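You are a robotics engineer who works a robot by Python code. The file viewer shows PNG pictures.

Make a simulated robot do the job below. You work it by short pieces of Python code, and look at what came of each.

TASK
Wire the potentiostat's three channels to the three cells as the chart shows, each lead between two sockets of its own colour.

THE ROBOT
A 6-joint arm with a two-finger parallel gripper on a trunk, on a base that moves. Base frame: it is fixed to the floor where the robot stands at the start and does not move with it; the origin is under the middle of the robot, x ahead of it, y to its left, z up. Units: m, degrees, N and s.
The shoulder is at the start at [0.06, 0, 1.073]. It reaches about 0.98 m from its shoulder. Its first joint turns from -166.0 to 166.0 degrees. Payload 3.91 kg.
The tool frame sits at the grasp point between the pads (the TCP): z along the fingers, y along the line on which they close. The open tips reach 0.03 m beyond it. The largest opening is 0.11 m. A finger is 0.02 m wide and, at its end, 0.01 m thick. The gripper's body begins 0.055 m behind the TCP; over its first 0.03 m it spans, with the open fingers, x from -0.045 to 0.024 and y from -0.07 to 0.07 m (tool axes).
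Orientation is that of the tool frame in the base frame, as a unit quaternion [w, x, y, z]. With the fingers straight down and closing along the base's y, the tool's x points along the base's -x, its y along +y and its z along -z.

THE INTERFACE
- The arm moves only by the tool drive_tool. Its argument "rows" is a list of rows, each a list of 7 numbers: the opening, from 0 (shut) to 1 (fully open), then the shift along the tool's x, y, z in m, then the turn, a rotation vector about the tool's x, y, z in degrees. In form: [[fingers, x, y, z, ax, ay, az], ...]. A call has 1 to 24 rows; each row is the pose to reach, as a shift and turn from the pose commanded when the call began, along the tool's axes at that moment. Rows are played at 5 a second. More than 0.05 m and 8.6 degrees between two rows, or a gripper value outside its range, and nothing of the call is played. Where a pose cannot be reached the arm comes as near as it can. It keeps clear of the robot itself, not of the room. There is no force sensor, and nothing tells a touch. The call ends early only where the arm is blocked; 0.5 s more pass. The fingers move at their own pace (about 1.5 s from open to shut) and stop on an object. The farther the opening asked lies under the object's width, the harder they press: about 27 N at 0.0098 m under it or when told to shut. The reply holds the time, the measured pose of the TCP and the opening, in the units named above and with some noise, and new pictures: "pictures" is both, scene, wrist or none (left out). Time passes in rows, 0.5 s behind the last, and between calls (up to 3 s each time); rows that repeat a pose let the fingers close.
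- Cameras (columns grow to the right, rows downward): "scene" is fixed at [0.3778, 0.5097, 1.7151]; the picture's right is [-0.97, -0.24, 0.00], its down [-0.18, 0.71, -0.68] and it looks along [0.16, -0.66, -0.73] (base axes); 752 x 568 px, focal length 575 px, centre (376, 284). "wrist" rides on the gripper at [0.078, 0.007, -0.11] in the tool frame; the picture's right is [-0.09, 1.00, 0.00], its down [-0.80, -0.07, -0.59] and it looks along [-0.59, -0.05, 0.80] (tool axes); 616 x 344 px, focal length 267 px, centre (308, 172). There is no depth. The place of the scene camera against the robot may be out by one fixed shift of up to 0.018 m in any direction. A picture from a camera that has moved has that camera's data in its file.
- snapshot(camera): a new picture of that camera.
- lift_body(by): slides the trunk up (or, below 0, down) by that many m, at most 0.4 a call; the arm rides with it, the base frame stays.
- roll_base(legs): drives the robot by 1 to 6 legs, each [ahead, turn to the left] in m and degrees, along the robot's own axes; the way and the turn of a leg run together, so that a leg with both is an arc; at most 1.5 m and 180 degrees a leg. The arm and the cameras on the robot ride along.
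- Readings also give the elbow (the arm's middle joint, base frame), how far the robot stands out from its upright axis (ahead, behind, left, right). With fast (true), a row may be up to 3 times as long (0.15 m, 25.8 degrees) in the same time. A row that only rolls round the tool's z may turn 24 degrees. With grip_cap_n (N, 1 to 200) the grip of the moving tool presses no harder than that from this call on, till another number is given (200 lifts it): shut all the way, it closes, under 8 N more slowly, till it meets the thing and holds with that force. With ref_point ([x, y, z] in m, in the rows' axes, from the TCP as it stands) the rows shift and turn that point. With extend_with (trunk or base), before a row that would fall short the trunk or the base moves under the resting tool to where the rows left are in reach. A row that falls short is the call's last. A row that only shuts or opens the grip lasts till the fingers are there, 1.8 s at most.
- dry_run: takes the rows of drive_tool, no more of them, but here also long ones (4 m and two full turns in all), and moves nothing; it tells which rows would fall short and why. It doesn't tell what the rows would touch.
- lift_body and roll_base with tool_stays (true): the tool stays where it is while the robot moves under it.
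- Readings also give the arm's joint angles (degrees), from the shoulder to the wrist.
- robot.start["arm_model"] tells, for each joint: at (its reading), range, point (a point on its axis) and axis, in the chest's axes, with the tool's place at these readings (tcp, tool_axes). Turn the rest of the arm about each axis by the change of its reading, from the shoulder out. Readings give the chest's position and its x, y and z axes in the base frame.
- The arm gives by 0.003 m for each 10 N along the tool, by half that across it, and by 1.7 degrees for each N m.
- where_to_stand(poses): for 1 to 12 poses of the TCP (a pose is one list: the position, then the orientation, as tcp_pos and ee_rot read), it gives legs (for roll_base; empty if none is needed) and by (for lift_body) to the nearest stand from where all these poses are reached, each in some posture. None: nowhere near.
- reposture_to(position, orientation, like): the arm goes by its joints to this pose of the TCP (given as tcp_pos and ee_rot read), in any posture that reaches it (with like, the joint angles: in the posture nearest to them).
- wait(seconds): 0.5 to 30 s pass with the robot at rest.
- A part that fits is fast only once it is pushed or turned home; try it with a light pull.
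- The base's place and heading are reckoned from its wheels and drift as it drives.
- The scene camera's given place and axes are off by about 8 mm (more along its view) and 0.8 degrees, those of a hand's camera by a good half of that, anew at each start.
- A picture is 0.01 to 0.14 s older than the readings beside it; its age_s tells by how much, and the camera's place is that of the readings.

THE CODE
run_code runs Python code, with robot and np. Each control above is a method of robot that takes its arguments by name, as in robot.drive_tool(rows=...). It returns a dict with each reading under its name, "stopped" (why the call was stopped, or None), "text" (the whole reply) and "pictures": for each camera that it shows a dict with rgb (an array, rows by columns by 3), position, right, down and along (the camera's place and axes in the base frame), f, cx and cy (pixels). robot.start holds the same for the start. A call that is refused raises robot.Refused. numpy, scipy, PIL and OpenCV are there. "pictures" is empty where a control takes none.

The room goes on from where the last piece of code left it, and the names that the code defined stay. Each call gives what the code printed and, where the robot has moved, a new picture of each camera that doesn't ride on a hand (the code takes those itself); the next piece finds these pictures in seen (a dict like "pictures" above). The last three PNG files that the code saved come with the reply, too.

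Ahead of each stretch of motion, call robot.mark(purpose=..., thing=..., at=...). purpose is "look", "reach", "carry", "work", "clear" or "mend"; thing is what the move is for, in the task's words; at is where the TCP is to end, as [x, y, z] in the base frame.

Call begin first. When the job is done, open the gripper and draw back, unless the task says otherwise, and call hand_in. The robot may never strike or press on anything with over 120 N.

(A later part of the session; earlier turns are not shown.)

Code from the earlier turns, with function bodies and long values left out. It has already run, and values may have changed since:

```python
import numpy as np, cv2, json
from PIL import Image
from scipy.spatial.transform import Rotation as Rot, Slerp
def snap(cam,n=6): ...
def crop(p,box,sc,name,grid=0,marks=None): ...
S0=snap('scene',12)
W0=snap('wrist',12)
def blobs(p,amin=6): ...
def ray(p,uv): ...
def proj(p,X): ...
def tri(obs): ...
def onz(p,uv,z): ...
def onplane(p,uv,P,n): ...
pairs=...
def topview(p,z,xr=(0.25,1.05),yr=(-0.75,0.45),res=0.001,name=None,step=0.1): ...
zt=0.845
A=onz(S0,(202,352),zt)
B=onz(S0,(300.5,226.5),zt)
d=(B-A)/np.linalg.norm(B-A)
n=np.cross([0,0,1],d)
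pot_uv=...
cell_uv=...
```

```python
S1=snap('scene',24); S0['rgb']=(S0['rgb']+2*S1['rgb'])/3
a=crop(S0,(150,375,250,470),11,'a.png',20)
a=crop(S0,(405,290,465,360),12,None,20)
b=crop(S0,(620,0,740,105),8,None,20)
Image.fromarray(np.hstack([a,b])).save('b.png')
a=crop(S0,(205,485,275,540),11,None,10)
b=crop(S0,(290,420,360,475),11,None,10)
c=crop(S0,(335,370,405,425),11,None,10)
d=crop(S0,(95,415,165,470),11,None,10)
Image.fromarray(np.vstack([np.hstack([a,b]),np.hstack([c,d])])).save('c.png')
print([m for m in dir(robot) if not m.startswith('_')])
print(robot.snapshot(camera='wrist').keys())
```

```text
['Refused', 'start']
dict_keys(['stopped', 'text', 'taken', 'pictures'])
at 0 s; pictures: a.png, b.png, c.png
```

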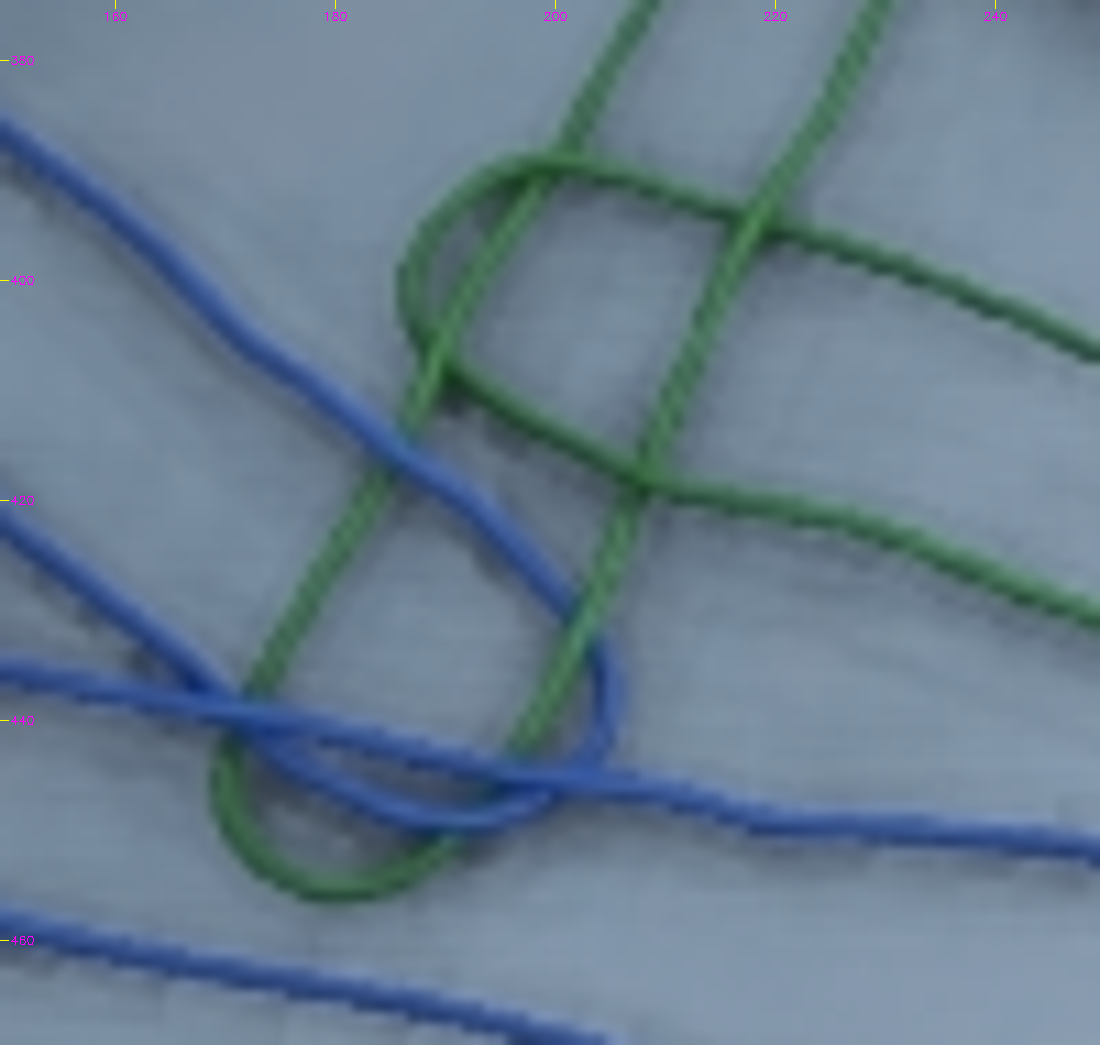

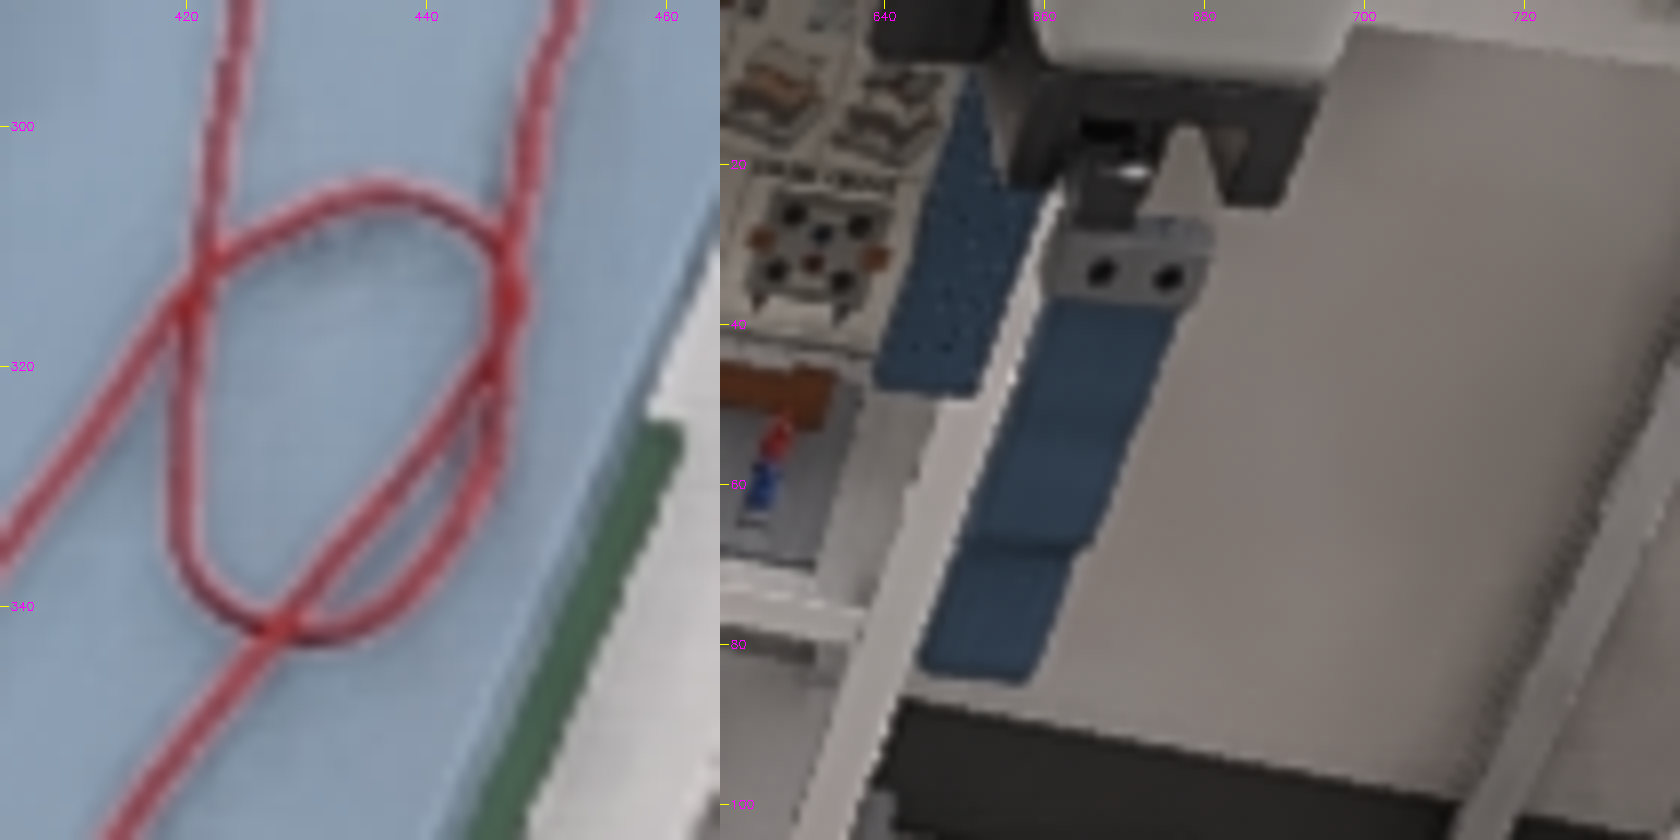

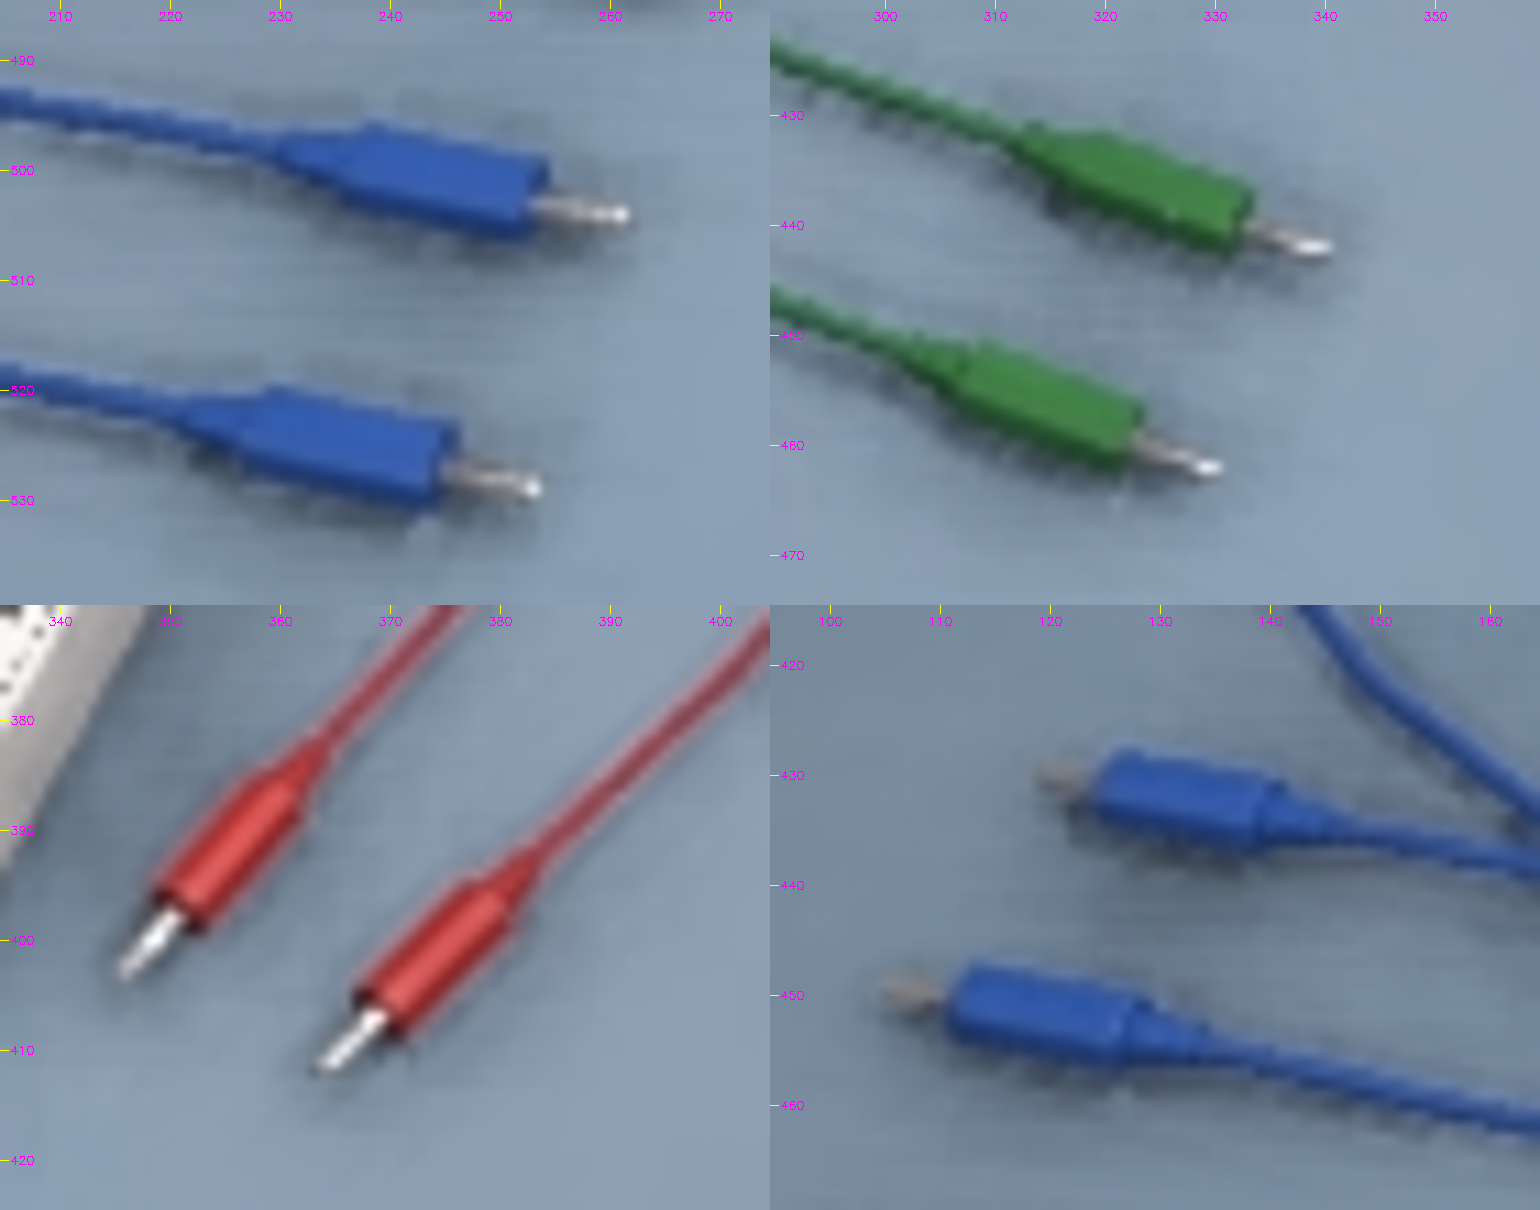

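```python
AM=robot.start['arm_model']
JI=[0,1,3,4,5,6]
AX=np.array(AM['axis'],float)[JI]; AX/=np.linalg.norm(AX,axis=1)[:,None]
PT=np.array(AM['point'])[JI]; Q0=np.array(AM['at'])[JI]; RNG=np.array(AM['range'])[JI]
TCP0=np.array(AM['tcp']); RT0=np.array(AM['tool_axes']).T
def rv(a,th):
    K=np.array([[0,-a[2],a[1]],[a[2],0,-a[0]],[-a[1],a[0],0]]);return np.eye(3)+np.sin(th)*K+(1-np.cos(th))*K@K
def fk(q,chest=(np.array([0,0,1.073]),np.eye(3)),full=False):
    R=chest[1].copy();t=np.array(chest[0],float);ax=[];pt=[]
    for i in range(6):
        ax.append(R@AX[i]);pt.append(R@PT[i]+t)
        Ri=rv(AX[i],np.radians(q[i]-Q0[i]));t=t+R@(PT[i]-Ri@PT[i]);R=R@Ri
    if full: return R@TCP0+t,R@RT0,np.array(ax),np.array(pt)
    return R@TCP0+t,R@RT0
def ik(P,R,q0,chest,it=40):
    q=np.array(q0,float)
    for k in range(it):
        p,r,ax,pt=fk(q,chest,True)
        e=np.r_[P-p,0.3*Rot.from_matrix(R@r.T).as_rotvec()]
        if np.linalg.norm(e)<2e-5: break
        J=np.vstack([np.cross(ax,p-pt).T,0.3*ax.T])
        dq=np.degrees(np.linalg.solve(J.T@J+1e-5*np.eye(6),J.T@e))
        m=np.abs(dq).max()
        if m>25: dq*=25/m
        q+=dq
    return q,np.linalg.norm(e)
def wrap(a): return (a+180)%360-180
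def iks(P,R,chest):
    out=[]
    W=P-R[:,2]*0.205; d=chest[1].T@(W-chest[0])-[0.06,0,0]; j1=-np.degrees(np.arctan2(d[1],d[0]))
    for j5 in (-60,60):
        q,e=ik(P,R,[j1,30,80,j5,60,0],chest)
        if e<1e-3:
            q=wrap(q); q2=q.copy(); q2[3]=wrap(q[3]+180);q2[4]=-q[4];q2[5]=wrap(q[5]+180)
            out=sorted([q,q2],key=lambda q:abs(q[3]));break
    return out
def margin(q): return np.min(np.minimum(q-RNG[:,0],RNG[:,1]-q))
DN=np.array([0,0,-1.]);UP=-DN
def hv(a): return np.array([np.cos(np.radians(a)),np.sin(np.radians(a)),0.])
def Rgrasp(p,n,t,side):
    # p pin dir, n 'up' of plug as it lay, t lean of tool z toward the pin, side +1 camera on pin side
    t=np.radians(t); z=-n*np.cos(t)+p*np.sin(t); x=side*(p*np.cos(t)+n*np.sin(t)); return np.stack([x,np.cross(z,x),z],1)
# gripper outline from wrist picture, in tool frame
Rt=Rot.from_quat([0,1,-0.001,0]).as_matrix();Pt=np.array([0.1626,-0.4259,1.3049])
CAMT={'position':Rt.T@(W0['position']-Pt),'right':Rt.T@W0['right'],'down':Rt.T@W0['down'],'along':Rt.T@W0['along'],'f':W0['f'],'cx':308.,'cy':172.}
print(CAMT)
for n,uv in {'railL':(128,216),'railR':(492,192),'railL2':(95,276),'railR2':(530,246)}.items(): print(n,onz(CAMT,uv,-0.055),onplane(CAMT,uv,np.array([0.024,0,0]),np.array([1,0,0.])))
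mk=[proj(CAMT,[x,y,z]) for x in(-.01,.01) for y in(-.055,.055,.065,-.065) for z in (0.03,0,-0.03)]
crop(W0,(70,90,550,300),3,'a.png',20,mk)
plugs={'B1':([.655,.235],180),'B2':([.885,.175],0),'B3':([.99,.04],-25),'G1':([.575,.1],177),'G2':([.775,-.085],-90),'R1':([.525,0],68),'R2':([.435,-.41],-95),'R3':([.41,-.645],-130),'G3':([.485,-.65],-100)}
for cz in (1.073,0.92):
  ch=(np.array([0.10,-0.01,cz]),Rot.from_euler('z',-9,degrees=True).as_matrix())
  print('chest',cz)
  for k,(xy,a) in plugs.items():
    for nm,t,sd in (('H',0,-1),('V',45,1)):
        R=Rgrasp(hv(a),UP,t,sd);P=np.r_[xy,0.851]-R[:,2]*0.022
        print(k,nm,[ (np.round(q).astype(int).tolist(),int(margin(q))) for q in iks(P,R,ch)])
  for k,xy in (('1g',[.82,-.06]),('3b',[.765,-.38])):
    R=Rgrasp(hv(-9.5),UP,0,-1);P=np.r_[xy,0.975]-R[:,2]*0.022
    print(k,[ (np.round(q).astype(int).tolist(),int(margin(q))) for q in iks(P,R,ch)])
  for k,xy in (('Ag',[.63,-.02]),('Cb',[.58,-.34])):
    R=Rgrasp(DN,-hv(-9.5),45,1);P=np.r_[xy,0.9]-R[:,2]*0.022
    print(k,[ (np.round(q).astype(int).tolist(),int(margin(q))) for q in iks(P,R,ch)])
```

```text
{'position': array([ 0.0776,  0.0058, -0.11  ]), 'right': array([-0.0891,  0.996 , -0.0021]), 'down': array([-0.8011, -0.0728, -0.5942]), 'along': array([-0.5919, -0.0512,  0.8044]), 'f': 266.9, 'cx': 308.0, 'cy': 172.0}
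railL [ 0.0258 -0.0513 -0.055 ] [ 0.024  -0.0533 -0.0531]
railR [ 0.0257  0.0517 -0.055 ] [ 0.024   0.0531 -0.0532]
railL2 [-0.0025 -0.0779 -0.055 ] [ 0.024  -0.0503 -0.0732]
railR2 [ 0.0007  0.0713 -0.055 ] [ 0.024   0.0515 -0.0717]
chest 1.073
B1 H [([-36, 42, 99, 0, 39, -153], 19), ([-36, 42, 99, -180, -39, 27], -15)]
B1 V [([-30, 67, 59, 15, 97, 17], 18), ([-30, 67, 59, -165, -97, -163], -1)]
B2 H [([-24, 71, 39, 0, 70, 15], 36), ([-24, 71, 39, -180, -70, -165], -15)]
B2 V [([-28, 53, 89, 66, -15, 128], 43), ([-28, 53, 89, -114, 15, -52], 50)]
B3 H []
B3 V [([-20, 65, 62, -62, 28, -94], 52), ([-20, 65, 62, 118, -28, 86], 46)]
G1 H [([-25, 31, 123, 0, 25, -161], 11), ([-25, 31, 123, -180, -25, 19], -15)]
G1 V [([-20, 52, 92, 10, 80, 8], 34), ([-20, 52, 92, -170, -80, -172], -6)]
G2 H [([-3, 49, 85, 0, 46, 84], 62), ([-3, 49, 85, -180, -46, -96], -15)]
G2 V [([-18, 56, 83, -52, 62, -47], 52), ([-18, 56, 83, 128, -62, 133], 36)]
R1 H [([-12, 26, 135, 0, 19, -65], 12), ([-12, 26, 135, -180, -19, 115], -15)]
R1 V [([14, 35, 140, 84, 45, 7], 7), ([14, 35, 140, -96, -45, -173], -1)]
R2 H [([46, 35, 115, 0, 30, 40], 31), ([46, 35, 115, -180, -30, -140], -15)]
R2 V [([30, 37, 133, 66, -40, 167], 4), ([30, 37, 133, -114, 40, -13], 13)]
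R3 H [([59, 56, 70, 0, 54, 62], 61), ([59, 56, 70, -180, -54, -118], -15)]
R3 V [([46, 55, 85, -65, 49, -55], 61), ([46, 55, 85, 115, -49, 125], 47)]
G3 H [([54, 62, 58, 0, 60, 37], 54), ([54, 62, 58, -180, -60, -143], -15)]
G3 V [([44, 52, 91, -87, 31, -57], 55), ([44, 52, 91, 93, -31, 123], 48)]
1g [([-5, 45, 70, 0, 65, 6], 50), ([-5, 45, 70, -180, -65, -174], -15)]
3b [([22, 53, 56, 0, 71, -21], 43), ([22, 53, 56, -180, -71, 159], -15)]
Ag [([-14, 26, 144, 18, -35, -5], 3), ([-14, 26, 144, -162, 35, 175], -3)]
Cb [([39, 31, 130, -57, -32, 23], 16), ([39, 31, 130, 123, 32, -157], 14)]
chest 0.92
B1 H [([-36, 29, 94, 0, 56, -153], 19), ([-36, 29, 94, -180, -56, 27], -15)]
B1 V [([-30, 55, 58, 16, 109, 21], 5), ([-30, 55, 58, -164, -109, -159], 0)]
B2 H [([-24, 66, 25, 0, 89, 15], 23), ([-24, 66, 25, -180, -89, -165], -15)]
B2 V [([-28, 39, 88, -56, 16, -111], 58), ([-28, 39, 88, 124, -16, 69], 40)]
B3 H []
B3 V [([-20, 53, 61, -45, 35, -114], 57), ([-20, 53, 61, 135, -35, 66], 29)]
G1 H [([-25, 14, 118, 0, 48, -161], 11), ([-25, 14, 118, -180, -48, 19], -15)]
G1 V [([-20, 38, 91, 10, 95, 11], 19), ([-20, 38, 91, -170, -95, -169], -6)]
G2 H [([-3, 37, 80, 0, 63, 84], 52), ([-3, 37, 80, -180, -63, -96], -15)]
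G2 V [([-18, 42, 82, -47, 72, -59], 43), ([-18, 42, 82, 133, -72, 121], 31)]
R1 H [([-12, 6, 129, 0, 45, -65], 17), ([-12, 6, 129, -180, -45, 115], -15)]
R1 V [([14, 10, 139, 62, 53, 41], 8), ([14, 10, 139, -118, -53, -139], 8)]
R2 H [([46, 19, 110, 0, 50, 40], 36), ([46, 19, 110, -180, -50, -140], -15)]
R2 V [([30, 14, 132, -84, 36, -51], 14), ([30, 14, 132, 96, -36, 129], 14)]
R3 H [([59, 46, 64, 0, 70, 62], 45), ([59, 46, 64, -180, -70, -118], -15)]
R3 V [([46, 41, 84, -56, 56, -71], 58), ([46, 41, 84, 124, -56, 109], 39)]
G3 H [([54, 53, 51, 0, 76, 37], 39), ([54, 53, 51, -180, -76, -143], -15)]
G3 V [([44, 38, 90, -64, 35, -84], 56), ([44, 38, 90, 116, -35, 96], 47)]
1g [([-5, 41, 54, 0, 85, 6], 30), ([-5, 41, 54, -180, -85, -174], -15)]
3b [([22, 52, 33, 0, 94, -21], 20), ([22, 52, 33, -180, -94, 159], -15)]
Ag [([-14, 1, 139, 68, -11, -58], 8), ([-14, 1, 139, -112, 11, 122], 8)]
Cb [([39, 11, 126, 80, 27, -108], 21), ([39, 11, 126, -100, -27, 72], 21)]
at 0 s; pictures: a.png
```

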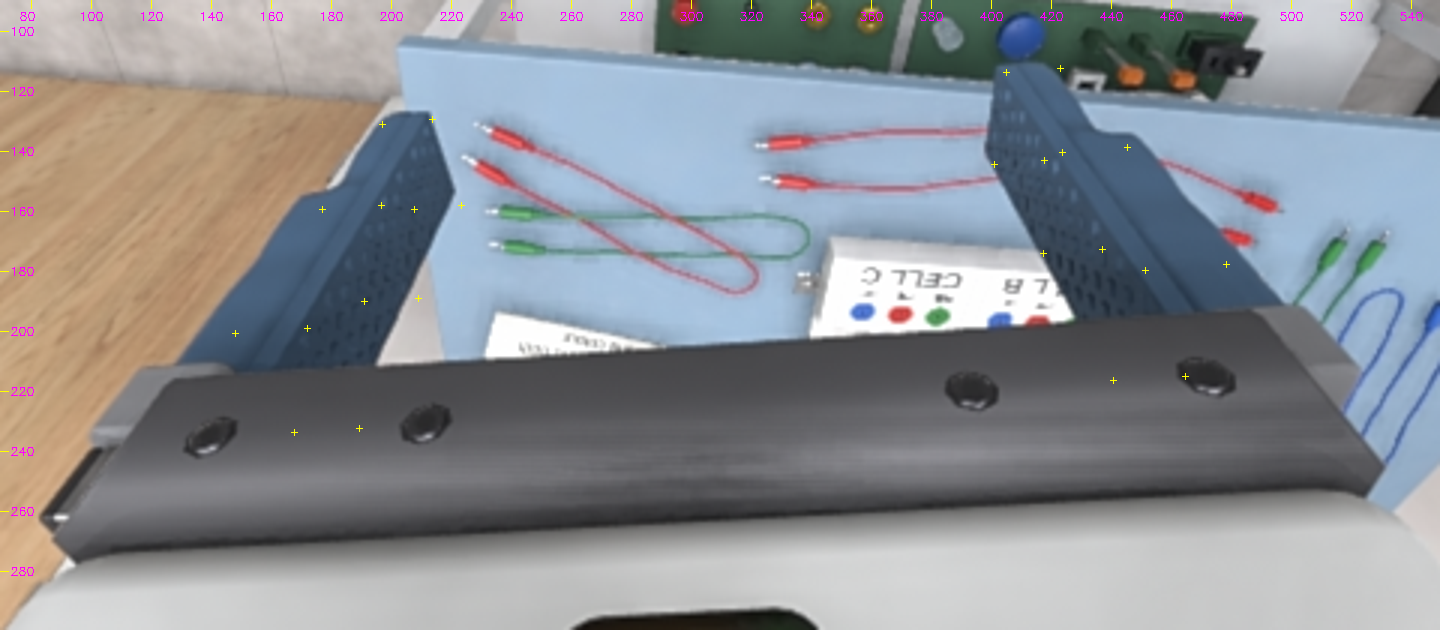

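```python
LOG=[];PICS=[]
def q2R(q): return Rot.from_quat([q[1],q[2],q[3],q[0]]).as_matrix()
def R2q(R):
    q=Rot.from_matrix(R).as_quat();return [q[3],q[0],q[1],q[2]]
class St: pass
ST=St()
def take(r,sync=False):
    ST.P=np.array(r['tcp_pos']);ST.R=q2R(r['ee_rot']);ST.w=r['grip_width'];ST.q=np.array(r['joint angles'])[JI]
    ST.chest=(np.array(r['chest position']),np.array(r['chest axes']).T);ST.r={k:v for k,v in r.items() if k!='pictures'}
    if sync: ST.CP=ST.P.copy();ST.CR=ST.R.copy()
    LOG.append(dict(P=ST.P,R=ST.R,w=ST.w,q=ST.q,CP=ST.CP.copy(),CR=ST.CR.copy(),t=r['time'],chest=ST.chest))
def stat():
    print('t',ST.r['time'],'P',ST.P,'dP mm',np.round((ST.P-ST.CP)*1000,1),'dR',np.round(np.degrees(Rot.from_matrix(ST.R@ST.CR.T).as_rotvec()),2),'w',ST.w,'q',ST.q,'chest z',ST.chest[0][2],'stopped',ST.r['stopped'])
def wpic(tag,n=4):
    p=snap('wrist',n);p.update(P=ST.P.copy(),R=ST.R.copy(),CP=ST.CP.copy(),CR=ST.CR.copy(),w=ST.w,tag=tag,i=len(PICS));PICS.append(p);return p
take(robot.start,True);ST.g=1.0
robot.mark(purpose='reach',thing='red lead',at=[0.42,-0.65,0.87])
r=robot.roll_base(legs=[[0.095,-9]]);print(r['text']);take(r,True)
r=robot.lift_body(by=-0.14);print(r['text']);take(r,True)
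p=wpic('start2');crop(p,(0,0,616,344),2,'a.png',40)
```

```text
time: 1.7
tcp_pos: [0.188, -0.4506, 1.3043]
ee_rot: [-0.001, 0.078, 0.997, 0.0]
grip_width: 0.11
joint angles: [76.4, 4.5, 0.0, 85.1, 0.0, 90.4, -76.4]
elbow: [0.1572, -0.0853, 1.4695]
trunk travel left (down, up): [-0.498, 0.112]
robot x, y, heading: [0.0955, -0.006, -9.0]
stands out: [0.26, 0.26, 0.263, 0.497]
chest position: [0.0925, -0.0042, 1.0723]
chest axes: [[0.9878, -0.1558, 0.0004], [0.1558, 0.9878, 0.0], [-0.0004, 0.0, 1.0]]
time: 4.0
tcp_pos: [0.1885, -0.4525, 1.1653]
ee_rot: [-0.001, 0.078, 0.997, 0.0]
grip_width: 0.11
joint angles: [76.4, 4.5, 0.0, 85.4, 0.0, 90.1, -76.4]
elbow: [0.1589, -0.083, 1.332]
trunk travel left (down, up): [-0.358, 0.252]
robot x, y, heading: [0.0954, -0.006, -9.0]
stands out: [0.26, 0.26, 0.263, 0.497]
chest position: [0.0938, -0.0037, 0.935]
chest axes: [[0.9878, -0.1559, 0.0], [0.1559, 0.9878, 0.0001], [0.0, -0.0001, 1.0]]
at 4 s; pictures: scene, a.png
```

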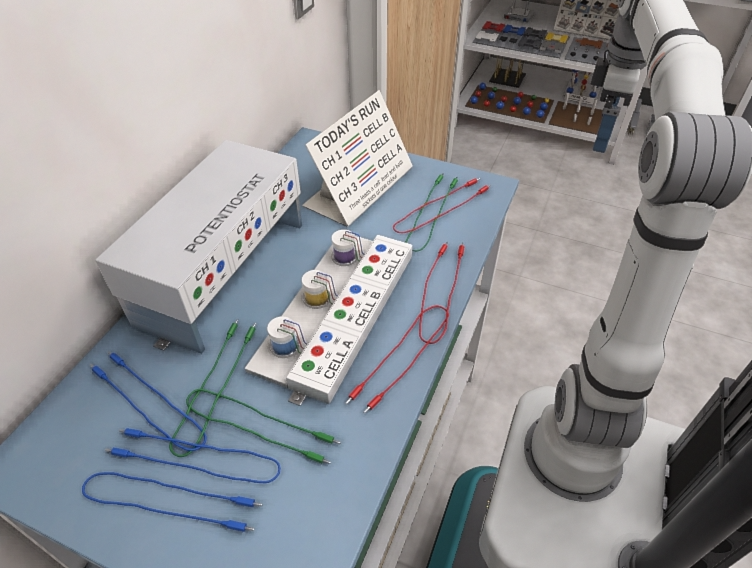

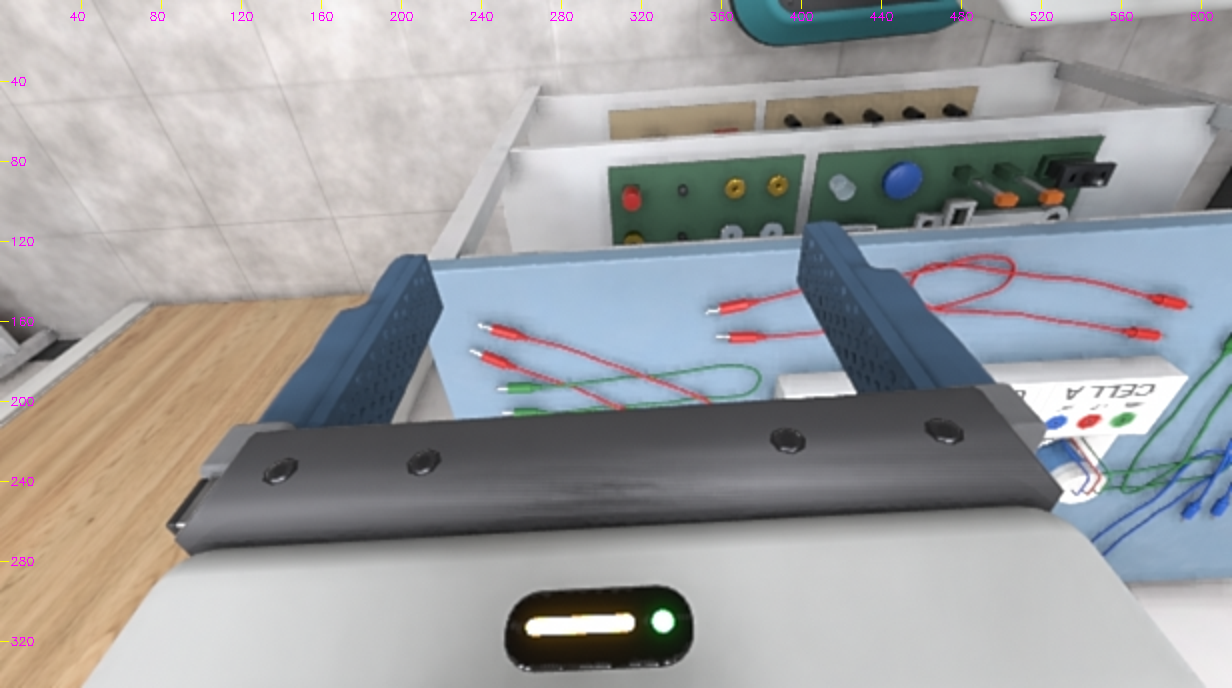

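```python
def camR(p):
    M=np.stack([p['right'],p['down'],p['along']],1);u,s,vt=np.linalg.svd(M);return u@vt
MR=np.diag([-1.,1,-1]).T@camR(W0); MT=np.array([0.078,0.007,-0.11])
def toolpose(p):
    R=camR(p)@MR.T;return p['position']-R@MT,R
for p in (W0,PICS[0]):
    P,R=toolpose(p);print(P,np.degrees(Rot.from_matrix(R@np.diag([-1.,1,-1])).as_rotvec()))
print(PICS[0]['all']); print(fk(ST.q,ST.chest)[0])
S2=snap('scene',8)
P,R=toolpose(PICS[0])
mk=[proj(S2,P+R@np.array(v)) for v in ([0,.055,.03],[0,-.055,.03],[.024,.052,-.055],[-.024,.052,-.055],[-.045,0,-.085],[.078,.007,-.11],[0,0,-.205],[0,0,-.135])]
print(np.round(mk))
crop(S2,(560,0,700,170),7,'a.png',20,mk)
```

```text
[ 0.163  -0.4269  1.3049] [0. 0. 0.]
[ 0.1891 -0.4518  1.1653] [-0.0162  0.0103 -8.7982]
[(array([ 0.1131, -0.4329,  1.2753]), array([ 0.5767, -0.143 , -0.8043])), (array([ 0.1131, -0.4329,  1.2753]), array([ 0.5767, -0.143 , -0.8043])), (array([ 0.1131, -0.4329,  1.2753]), array([ 0.5767, -0.143 , -0.8043])), (array([ 0.1131, -0.4329,  1.2753]), array([ 0.5767, -0.143 , -0.8043]))]
[ 0.1885 -0.4506  1.1644]
[[604. 156.]
 [612. 124.]
 [635. 114.]
 [604. 108.]
 [601.  74.]
 [685.  76.]
 [655.   4.]
 [639.  50.]]
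at 4 s; pictures: a.png
```

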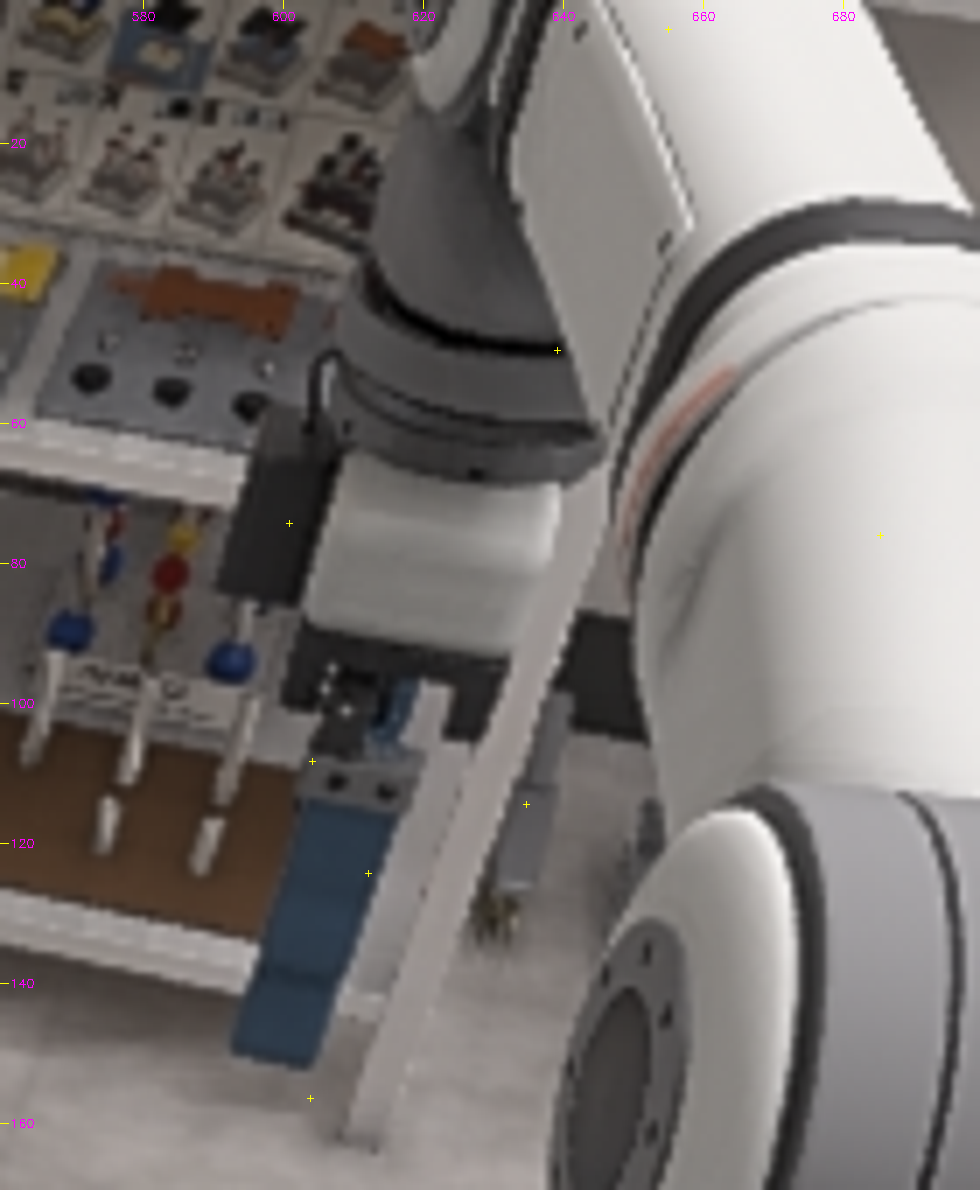

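```python
from scipy.ndimage import gaussian_filter1d
RD=np.diag([-1.,1,-1])
def dec(R):
    z=R[:,2];c=np.cross(DN,z);s=np.linalg.norm(c);l=c/s*np.arctan2(s,DN@z) if s>1e-9 else np.zeros(3)
    M=Rot.from_rotvec(l).as_matrix().T@R@RD;return np.array([l[0],l[1],np.arctan2(M[1,0],M[0,0])])
def enc(o): return (Rot.from_rotvec([o[0],o[1],0])*Rot.from_rotvec([0,0,o[2]])).as_matrix()@RD
def boxpts(x,y,z,d=0.008):
    g=[np.linspace(a,b,max(2,int(np.ceil((b-a)/d))+1)) for a,b in (x,y,z)]
    return np.stack(np.meshgrid(*g),-1).reshape(-1,3)
BODY=np.vstack([boxpts((-.025,.025),(-.053,.053),(-.125,-.053),.012),boxpts((-.046,-.024),(-.02,.02),(-.125,-.07),.012),
  np.array([[.042*np.cos(a),.042*np.sin(a),z] for a in np.arange(0,6.28,.4) for z in np.arange(-.25,-.12,.02)]),
  boxpts((-.04,.04),(-.055,.055),(-.24,-.17),.03)])
CAMB=boxpts((.06,.1),(-.02,.034),(-.135,-.095),.012)
def fingers(w):
    f=np.vstack([boxpts((-.01,.01),(w/2,w/2+.01),(.005,.03),.005),boxpts((-.011,.011),(w/2,w/2+.016),(-.053,.005),.008)]);return np.vstack([f,f*[1,-1,1]])
G=St();G.zt=0.847;G.ang=-9.5;G.pot=np.array([0.802,-0.212,0.977]);G.cell=np.array([0.598,-0.175,0.880])
def sdbox(X,c,h):
    q=np.abs(X-c)-h;return np.linalg.norm(np.maximum(q,0),axis=-1)+np.minimum(q.max(-1),0)
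def sdcyl(X,c,r,z0,z1):
    q=np.stack([np.linalg.norm(X[...,:2]-c,axis=-1)-r,np.abs(X[...,2]-(z0+z1)/2)-(z1-z0)/2],-1);return np.linalg.norm(np.maximum(q,0),axis=-1)+np.minimum(q.max(-1),0)
KEYS=[a+c for a in '123' for c in 'grb']+[a+c for a in 'ABC' for c in 'grb']
G.pitch=0.035;G.gp=0.128
def voff(k): return -(('123' if k[0] in '123' else 'ABC').index(k[0])-1)*G.gp-('grb'.index(k[1])-1)*G.pitch
def sock(k): return (G.pot if k[0] in '123' else G.cell)+hv(G.ang+90)*voff(k)
DONE=[]
def obst(X):
    M=np.stack([hv(G.ang),hv(G.ang+90),UP],1);a=(X-G.pot)@M;b=(X-G.cell)@M;zt=G.zt
    o={'table':X[...,2]-zt,'pot':sdbox(a,[.09,0,0],[.09,.2,.046]),'leg':np.minimum(sdbox(a,[.09,.195,-.08],[.09,.006,.05]),sdbox(a,[.09,-.195,-.08],[.09,.006,.05])),
       'panel':sdbox(b,[-.015,0,-.02],[.042,.2,.02]),'board':sdbox(b,[.07,0,zt-G.cell[2]],[.05,.2,.007]),
       'cells':np.min([sdcyl(b,[.066,v],.03,-.04,.045) for v in(-G.gp,0,G.gp)],0),'wall':0.235-a[...,0]}
    c=(X-np.array([0.67,-0.425,zt]))@np.stack([hv(-20),hv(70),UP],1)
    o['chart']=np.maximum(sdbox(c,[.07,-.135,.09],[.07,.14,.095]),(c[...,2]*0.5-c[...,0]*0.866))
    if DONE: o['plugs']=np.min([sdbox(a,[-.022,voff(k),0],[.022,.006,.006]) if k[0] in '123' else sdcyl(b,[0,voff(k)],.006,0,.044) for k in DONE],0)
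    return o
def plan(pts,R1,g1=None,ref=np.zeros(3),rs=(0,1),gs=(0,1),sm=0.02,v=0.045,wv=8.0,turn=None,start=None,omid=None):
    P0,R0,g0,q0=start if start else (ST.CP,ST.CR,ST.g,ST.q)
    if g1 is None: g1=g0
    ref=np.array(ref,float);W=np.array([P0+R0@ref]+list(pts),float)
    L=np.r_[0,np.cumsum(np.linalg.norm(np.diff(W,axis=0),axis=1)+1e-9)];n=401;s=np.linspace(0,1,n)
    X=np.stack([np.interp(s*L[-1],L,W[:,i]) for i in range(3)],1)
    if len(W)>2 and sm>0:
        E=np.vstack([2*X[0]-X[:0:-1],X,2*X[-1]-X[-2::-1]]);X=gaussian_filter1d(E,min(sm/L[-1]*n,n/5),axis=0)[n-1:2*n-1]
    o0=dec(R0);o1=dec(R1);o1[2]=o0[2]+np.radians(wrap(np.degrees(o1[2]-o0[2])))
    u=np.clip((s-rs[0])/(rs[1]-rs[0]),0,1);u=0.5*u+0.5*u*u*(3-2*u)
    best=None
    for tn in ([turn] if turn is not None else [0,-1 if o1[2]>o0[2] else 1]):
        O=o0+u[:,None]*(o1+[0,0,2*np.pi*tn]-o0)
        if omid is not None: O=O+(4*u*(1-u))[:,None]*np.array(omid)
        RR=(Rot.from_rotvec(O*[1,1,0])*Rot.from_rotvec(O*[0,0,1])).as_matrix()@RD
        PP=X-RR@ref
        rr=Rot.from_matrix(RR);da=np.degrees((rr[1:]*rr[:-1].inv()).magnitude())
        c=np.r_[0,np.cumsum(np.maximum(np.linalg.norm(np.diff(PP,axis=0),axis=1)/v,da/wv)+1e-9)]
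        N=int(np.ceil(c[-1]+(1.0 if c[-1]>1 else 0)))
        wt=np.ones(N)
        if N>2: wt[0]=wt[-1]=0.5
        si=np.interp(np.cumsum(wt)/wt.sum()*c[-1],c,s)
        rows=[];q=np.array(q0,float);Q=[];err=0
        for x in si:
            o=np.array([np.interp(x,s,O[:,i]) for i in range(3)]);R=enc(o);P=np.array([np.interp(x,s,X[:,i]) for i in range(3)])-R@ref
            g=g0+(g1-g0)*np.clip((x-gs[0])/(gs[1]-gs[0]),0,1);rows.append((P,R,g))
            q,e=ik(P,R,q,ST.chest);Q.append(q);err=max(err,e)
        Q=np.array(Q);m=min(margin(q) for q in Q)
        pl=dict(rows=rows,Q=Q,m=m,err=err,turn=tn,q0=np.array(q0))
        if best is None or (m>best['m'] and err<1e-3): best=pl
        if m>2 and err<1e-3: break
    return best
def endof(pl): return (*pl['rows'][-1],pl['Q'][-1])
def check(pl,show=True):
    res={}
    for P,R,g in pl['rows']:
        for nm,pts in (('f',fingers(g*.11)),('b',BODY),('c',CAMB)):
            for k,d in obst(P+pts@R.T).items(): res[nm+':'+k]=min(res.get(nm+':'+k,9),d.min())
    Q=pl['Q'];dq=np.abs(np.diff(np.vstack([pl['q0'],Q]),axis=0)).max(0)
    if show: print('rows',len(Q),'turn',pl['turn'],'margin %.0f err %.4f'%(pl['m'],pl['err']),'min|j6| %.0f'%np.abs(Q[:,4]).min(),'dq',np.round(dq).astype(int).tolist(),'qend',np.round(Q[-1]).astype(int).tolist(),'close:',{k:int(round(v*1000)) for k,v in res.items() if v<0.025})
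    return res
def torows(rows):
    return [[float(np.clip(g,0,1)),*map(float,ST.CR.T@(P-ST.CP)),*map(float,np.degrees(Rot.from_matrix(ST.CR.T@R).as_rotvec()))] for P,R,g in rows]
def run(pl,**kw):
    rows=pl['rows'] if isinstance(pl,dict) else pl
    if isinstance(pl,dict): assert pl['m']>0.5 and pl['err']<1e-3,(pl['m'],pl['err'])
    k=int(np.ceil(len(rows)/24));n=int(np.ceil(len(rows)/k));i=0
    while i<len(rows):
        ch=rows[i:i+n]
        for j,(P,R,g) in enumerate(ch):
            if np.degrees(Rot.from_matrix(ST.CR.T@R).magnitude())>176: ch=ch[:j];break
        r=robot.drive_tool(rows=torows(ch),pictures='none',**kw);i+=len(ch)
        ST.CP,ST.CR,ST.g=ch[-1][0].copy(),ch[-1][1].copy(),ch[-1][2];take(r)
        if r['stopped'] or np.linalg.norm(ST.P-ST.CP)>0.012: print(r['text']);stat();raise RuntimeError('stopped')
    stat();return r
P,R=toolpose(PICS[0]);ST.CP=(P+ST.P)/2;ST.CR=enc([0,0,np.radians(-8.9)])
for b in blobs(PICS[0],15):
    if 140<b[1][1]<215: print(b)
print(tri([(W0,(232.5,146.7)),(PICS[0],(250,180.3))]),tri([(W0,(238.5,135.4)),(PICS[0],(252,165.5))]))
TV=50
Ra=Rgrasp(hv(-128),UP,TV,1);Xa=np.array([0.42,-0.642,0.853]);GV=np.array([-0.004,0,0.026])
pl=plan([Xa-Ra[:,2]*0.13+UP*0.03],Ra,0.06/0.11,ref=GV);check(pl);print(np.round(pl['Q']))
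print(robot.dry_run(rows=torows(pl['rows']))['text'])
```

```text
('r', array([582.47, 149.99]), array([566, 146,  28,   9, 114], dtype=int32))
('r', array([368.39, 152.53]), array([360, 150,  21,   7,  95], dtype=int32))
('r', array([471.1 , 153.75]), array([464, 152,  15,   4,  40], dtype=int32))
('r', array([253.7, 166.3]), array([246, 163,  19,   7,  83], dtype=int32))
('r', array([570.53, 166.41]), array([559, 164,  22,   6,  96], dtype=int32))
('r', array([372.93, 168.19]), array([365, 166,  20,   6,  88], dtype=int32))
('r', array([248.78, 180.28]), array([241, 176,  19,   9,  83], dtype=int32))
('r', array([543.91, 210.26]), array([538, 207,  13,   8,  70], dtype=int32))
('g', array([613.42, 173.68]), array([611, 169,   5,  10,  31], dtype=int32))
('g', array([261.21, 193.67]), array([253, 191,  19,   6,  76], dtype=int32))
('g', array([264.16, 205.84]), array([257, 204,  17,   5,  61], dtype=int32))
('g', array([560.72, 209.38]), array([554, 206,  14,   8,  80], dtype=int32))
('b', array([527.69, 210.75]), array([523, 208,  10,   7,  51], dtype=int32))
(array([ 0.4139, -0.6332,  0.8441]), [array([1.4886, 0.5182]), array([-1.8361, -0.3638])]) (array([ 0.3874, -0.6168,  0.8345]), [array([0.1693, 0.0569]), array([-0.2128, -0.0449])])
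rows 12 turn 0 margin 27 err 0.0000 min|j6| 65 dq [6, 6, 4, 6, 6, 1] qend [35, 33, 83, -55, 69, -72] close: {}
[[ 74.   5.  86.  -1.  88. -76.]
 [ 68.   6.  88.  -5.  82. -75.]
 [ 63.   7.  90.  -9.  77. -75.]
 [ 59.   8.  92. -14.  73. -75.]
 [ 55.   9.  93. -19.  70. -74.]
 [ 51.  11.  93. -25.  68. -74.]
 [ 48.  14.  93. -31.  66. -73.]
 [ 44.  17.  93. -37.  65. -72.]
 [ 41.  20.  92. -43.  65. -71.]
 [ 38.  25.  90. -48.  67. -71.]
 [ 36.  30.  86. -53.  68. -72.]
 [ 35.  33.  83. -55.  69. -72.]]
every row is in reach
at 4 s; pictures: scene
```

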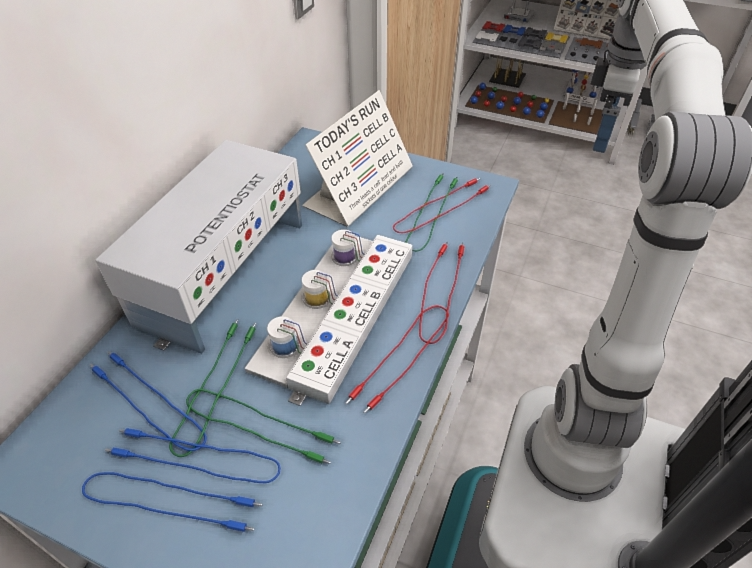

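```python
robot.mark(purpose='reach',thing='red lead plug',at=(Xa-Ra@GV).tolist())
run(pl['rows'][:7]);p=wpic('R3 way');a=crop(p,(0,0,616,344),2,None,40)
run(pl['rows'][7:]);p2=wpic('R3 pre');b=crop(p2,(0,0,616,344),2,None,40)
Image.fromarray(np.vstack([a,b])).save('a.png')
def cmp(p):
    P,R=toolpose(p);print(p['tag'],'cam-based minus cmd mm',np.round((P-p['CP'])*1e3,2),np.round(np.degrees(Rot.from_matrix(R@p['CR'].T).as_rotvec()),2),'reading-cmd',np.round((p['P']-p['CP'])*1e3,2),np.round(np.degrees(Rot.from_matrix(p['R']@p['CR'].T).as_rotvec()),2))
cmp(p);cmp(p2)
```

```text
t 6.0 P [ 0.3621 -0.507   1.0626] dP mm [-1.6  0.9 -1.5] dR [ 0.05 -0.15 -0.02] w 0.0809 q [ 47.6  13.5  94.1 -31.   65.5 -72.6] chest z 0.9349 stopped None
t 7.6 P [ 0.4903 -0.5509  0.9849] dP mm [-1.7 -1.  -1.4] dR [ 0.11  0.05 -0.11] w 0.06 q [ 34.6  33.3  83.4 -54.6  69.3 -72. ] chest z 0.9349 stopped None
R3 way cam-based minus cmd mm [-1.08  1.58 -2.1 ] [-0.   -0.08  0.28] reading-cmd [-1.64  0.89 -1.52] [ 0.05 -0.15 -0.02]
R3 pre cam-based minus cmd mm [-2.73 -0.91 -3.04] [ 0.09  0.03 -0.13] reading-cmd [-1.69 -1.04 -1.44] [ 0.11  0.05 -0.11]
at 8 s; pictures: scene, a.png
```

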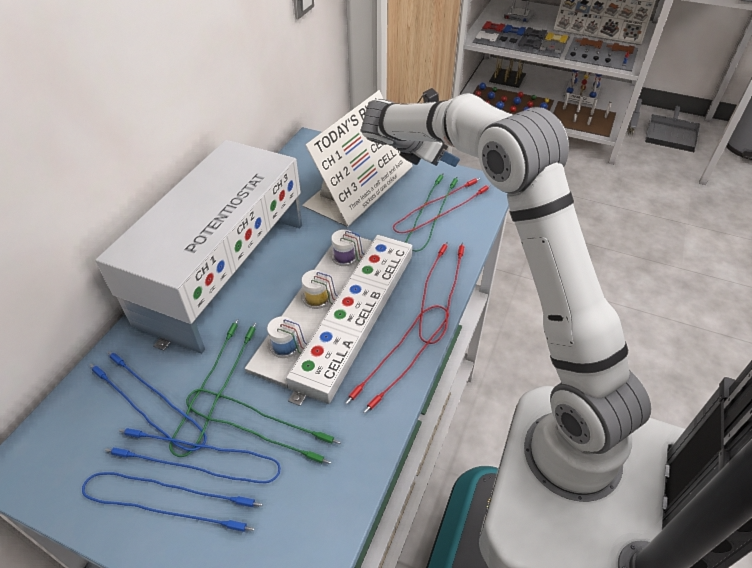

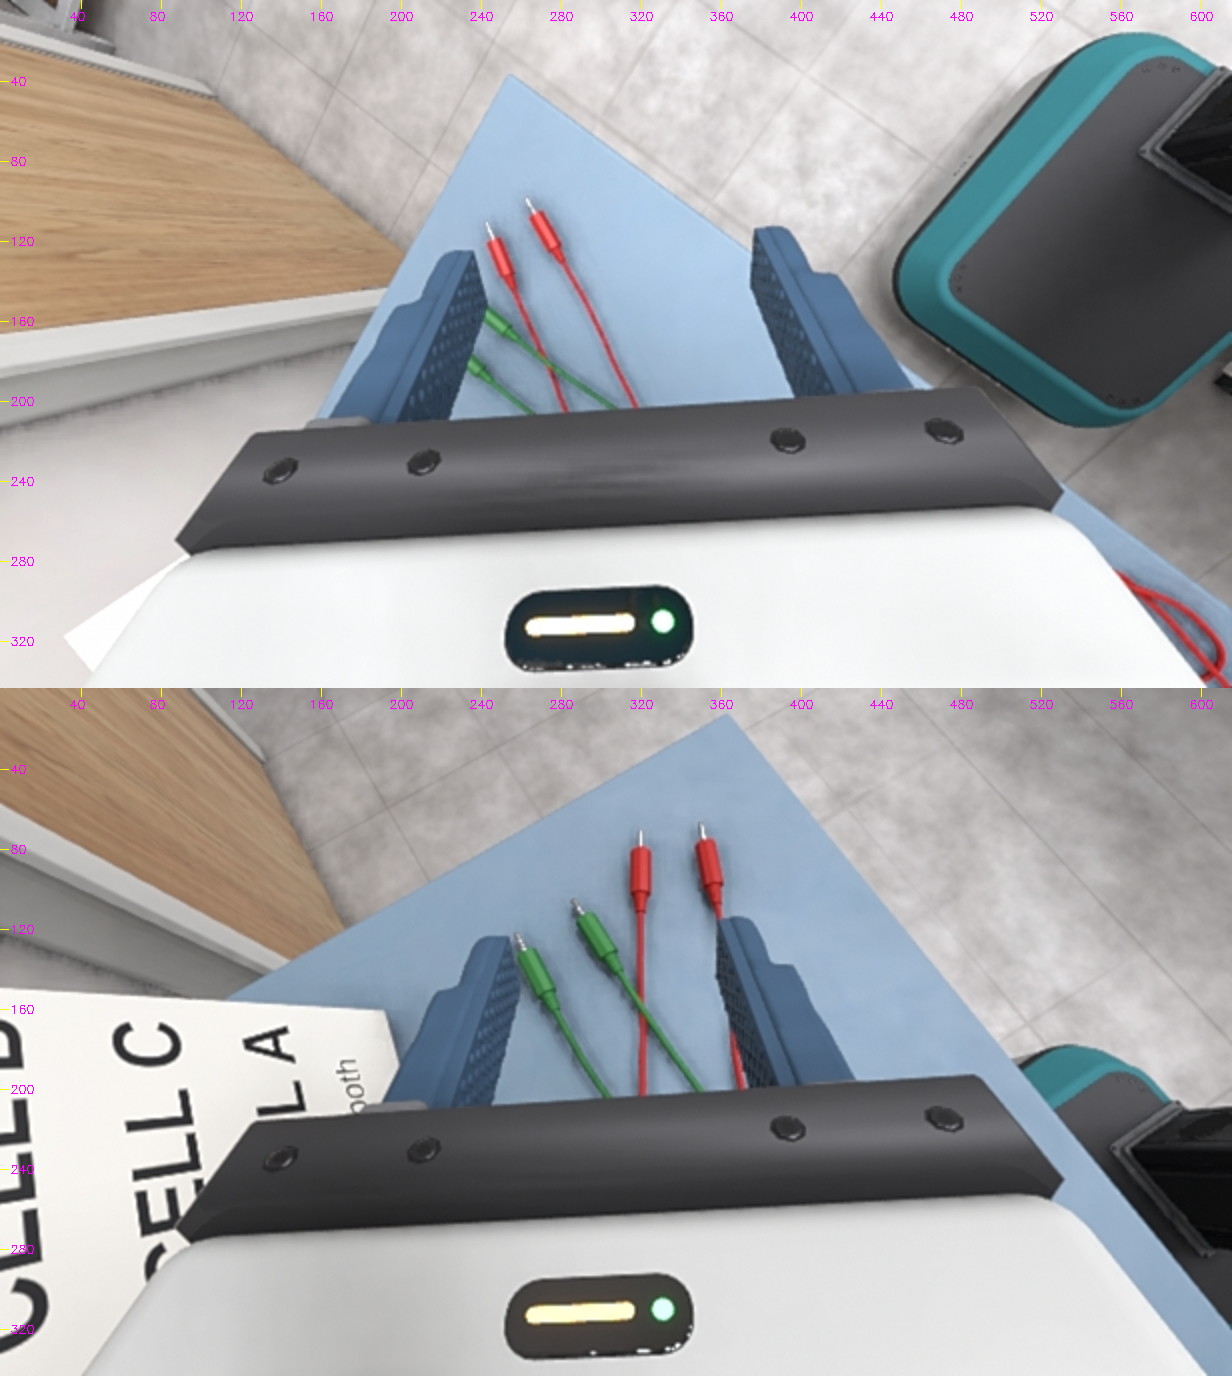

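```python
crop(PICS[2],(235,55,400,175),9,'a.png',10)
crop(PICS[1],(205,90,420,195),7,'b.png',10)
a=crop(PICS[0],(190,115,280,215),8,None,10);b=crop(PICS[0],(385,100,475,200),8,None,10)
Image.fromarray(np.hstack([a,b])).save('c.png')
```

```text
at 8 s; pictures: a.png, b.png, c.png
```

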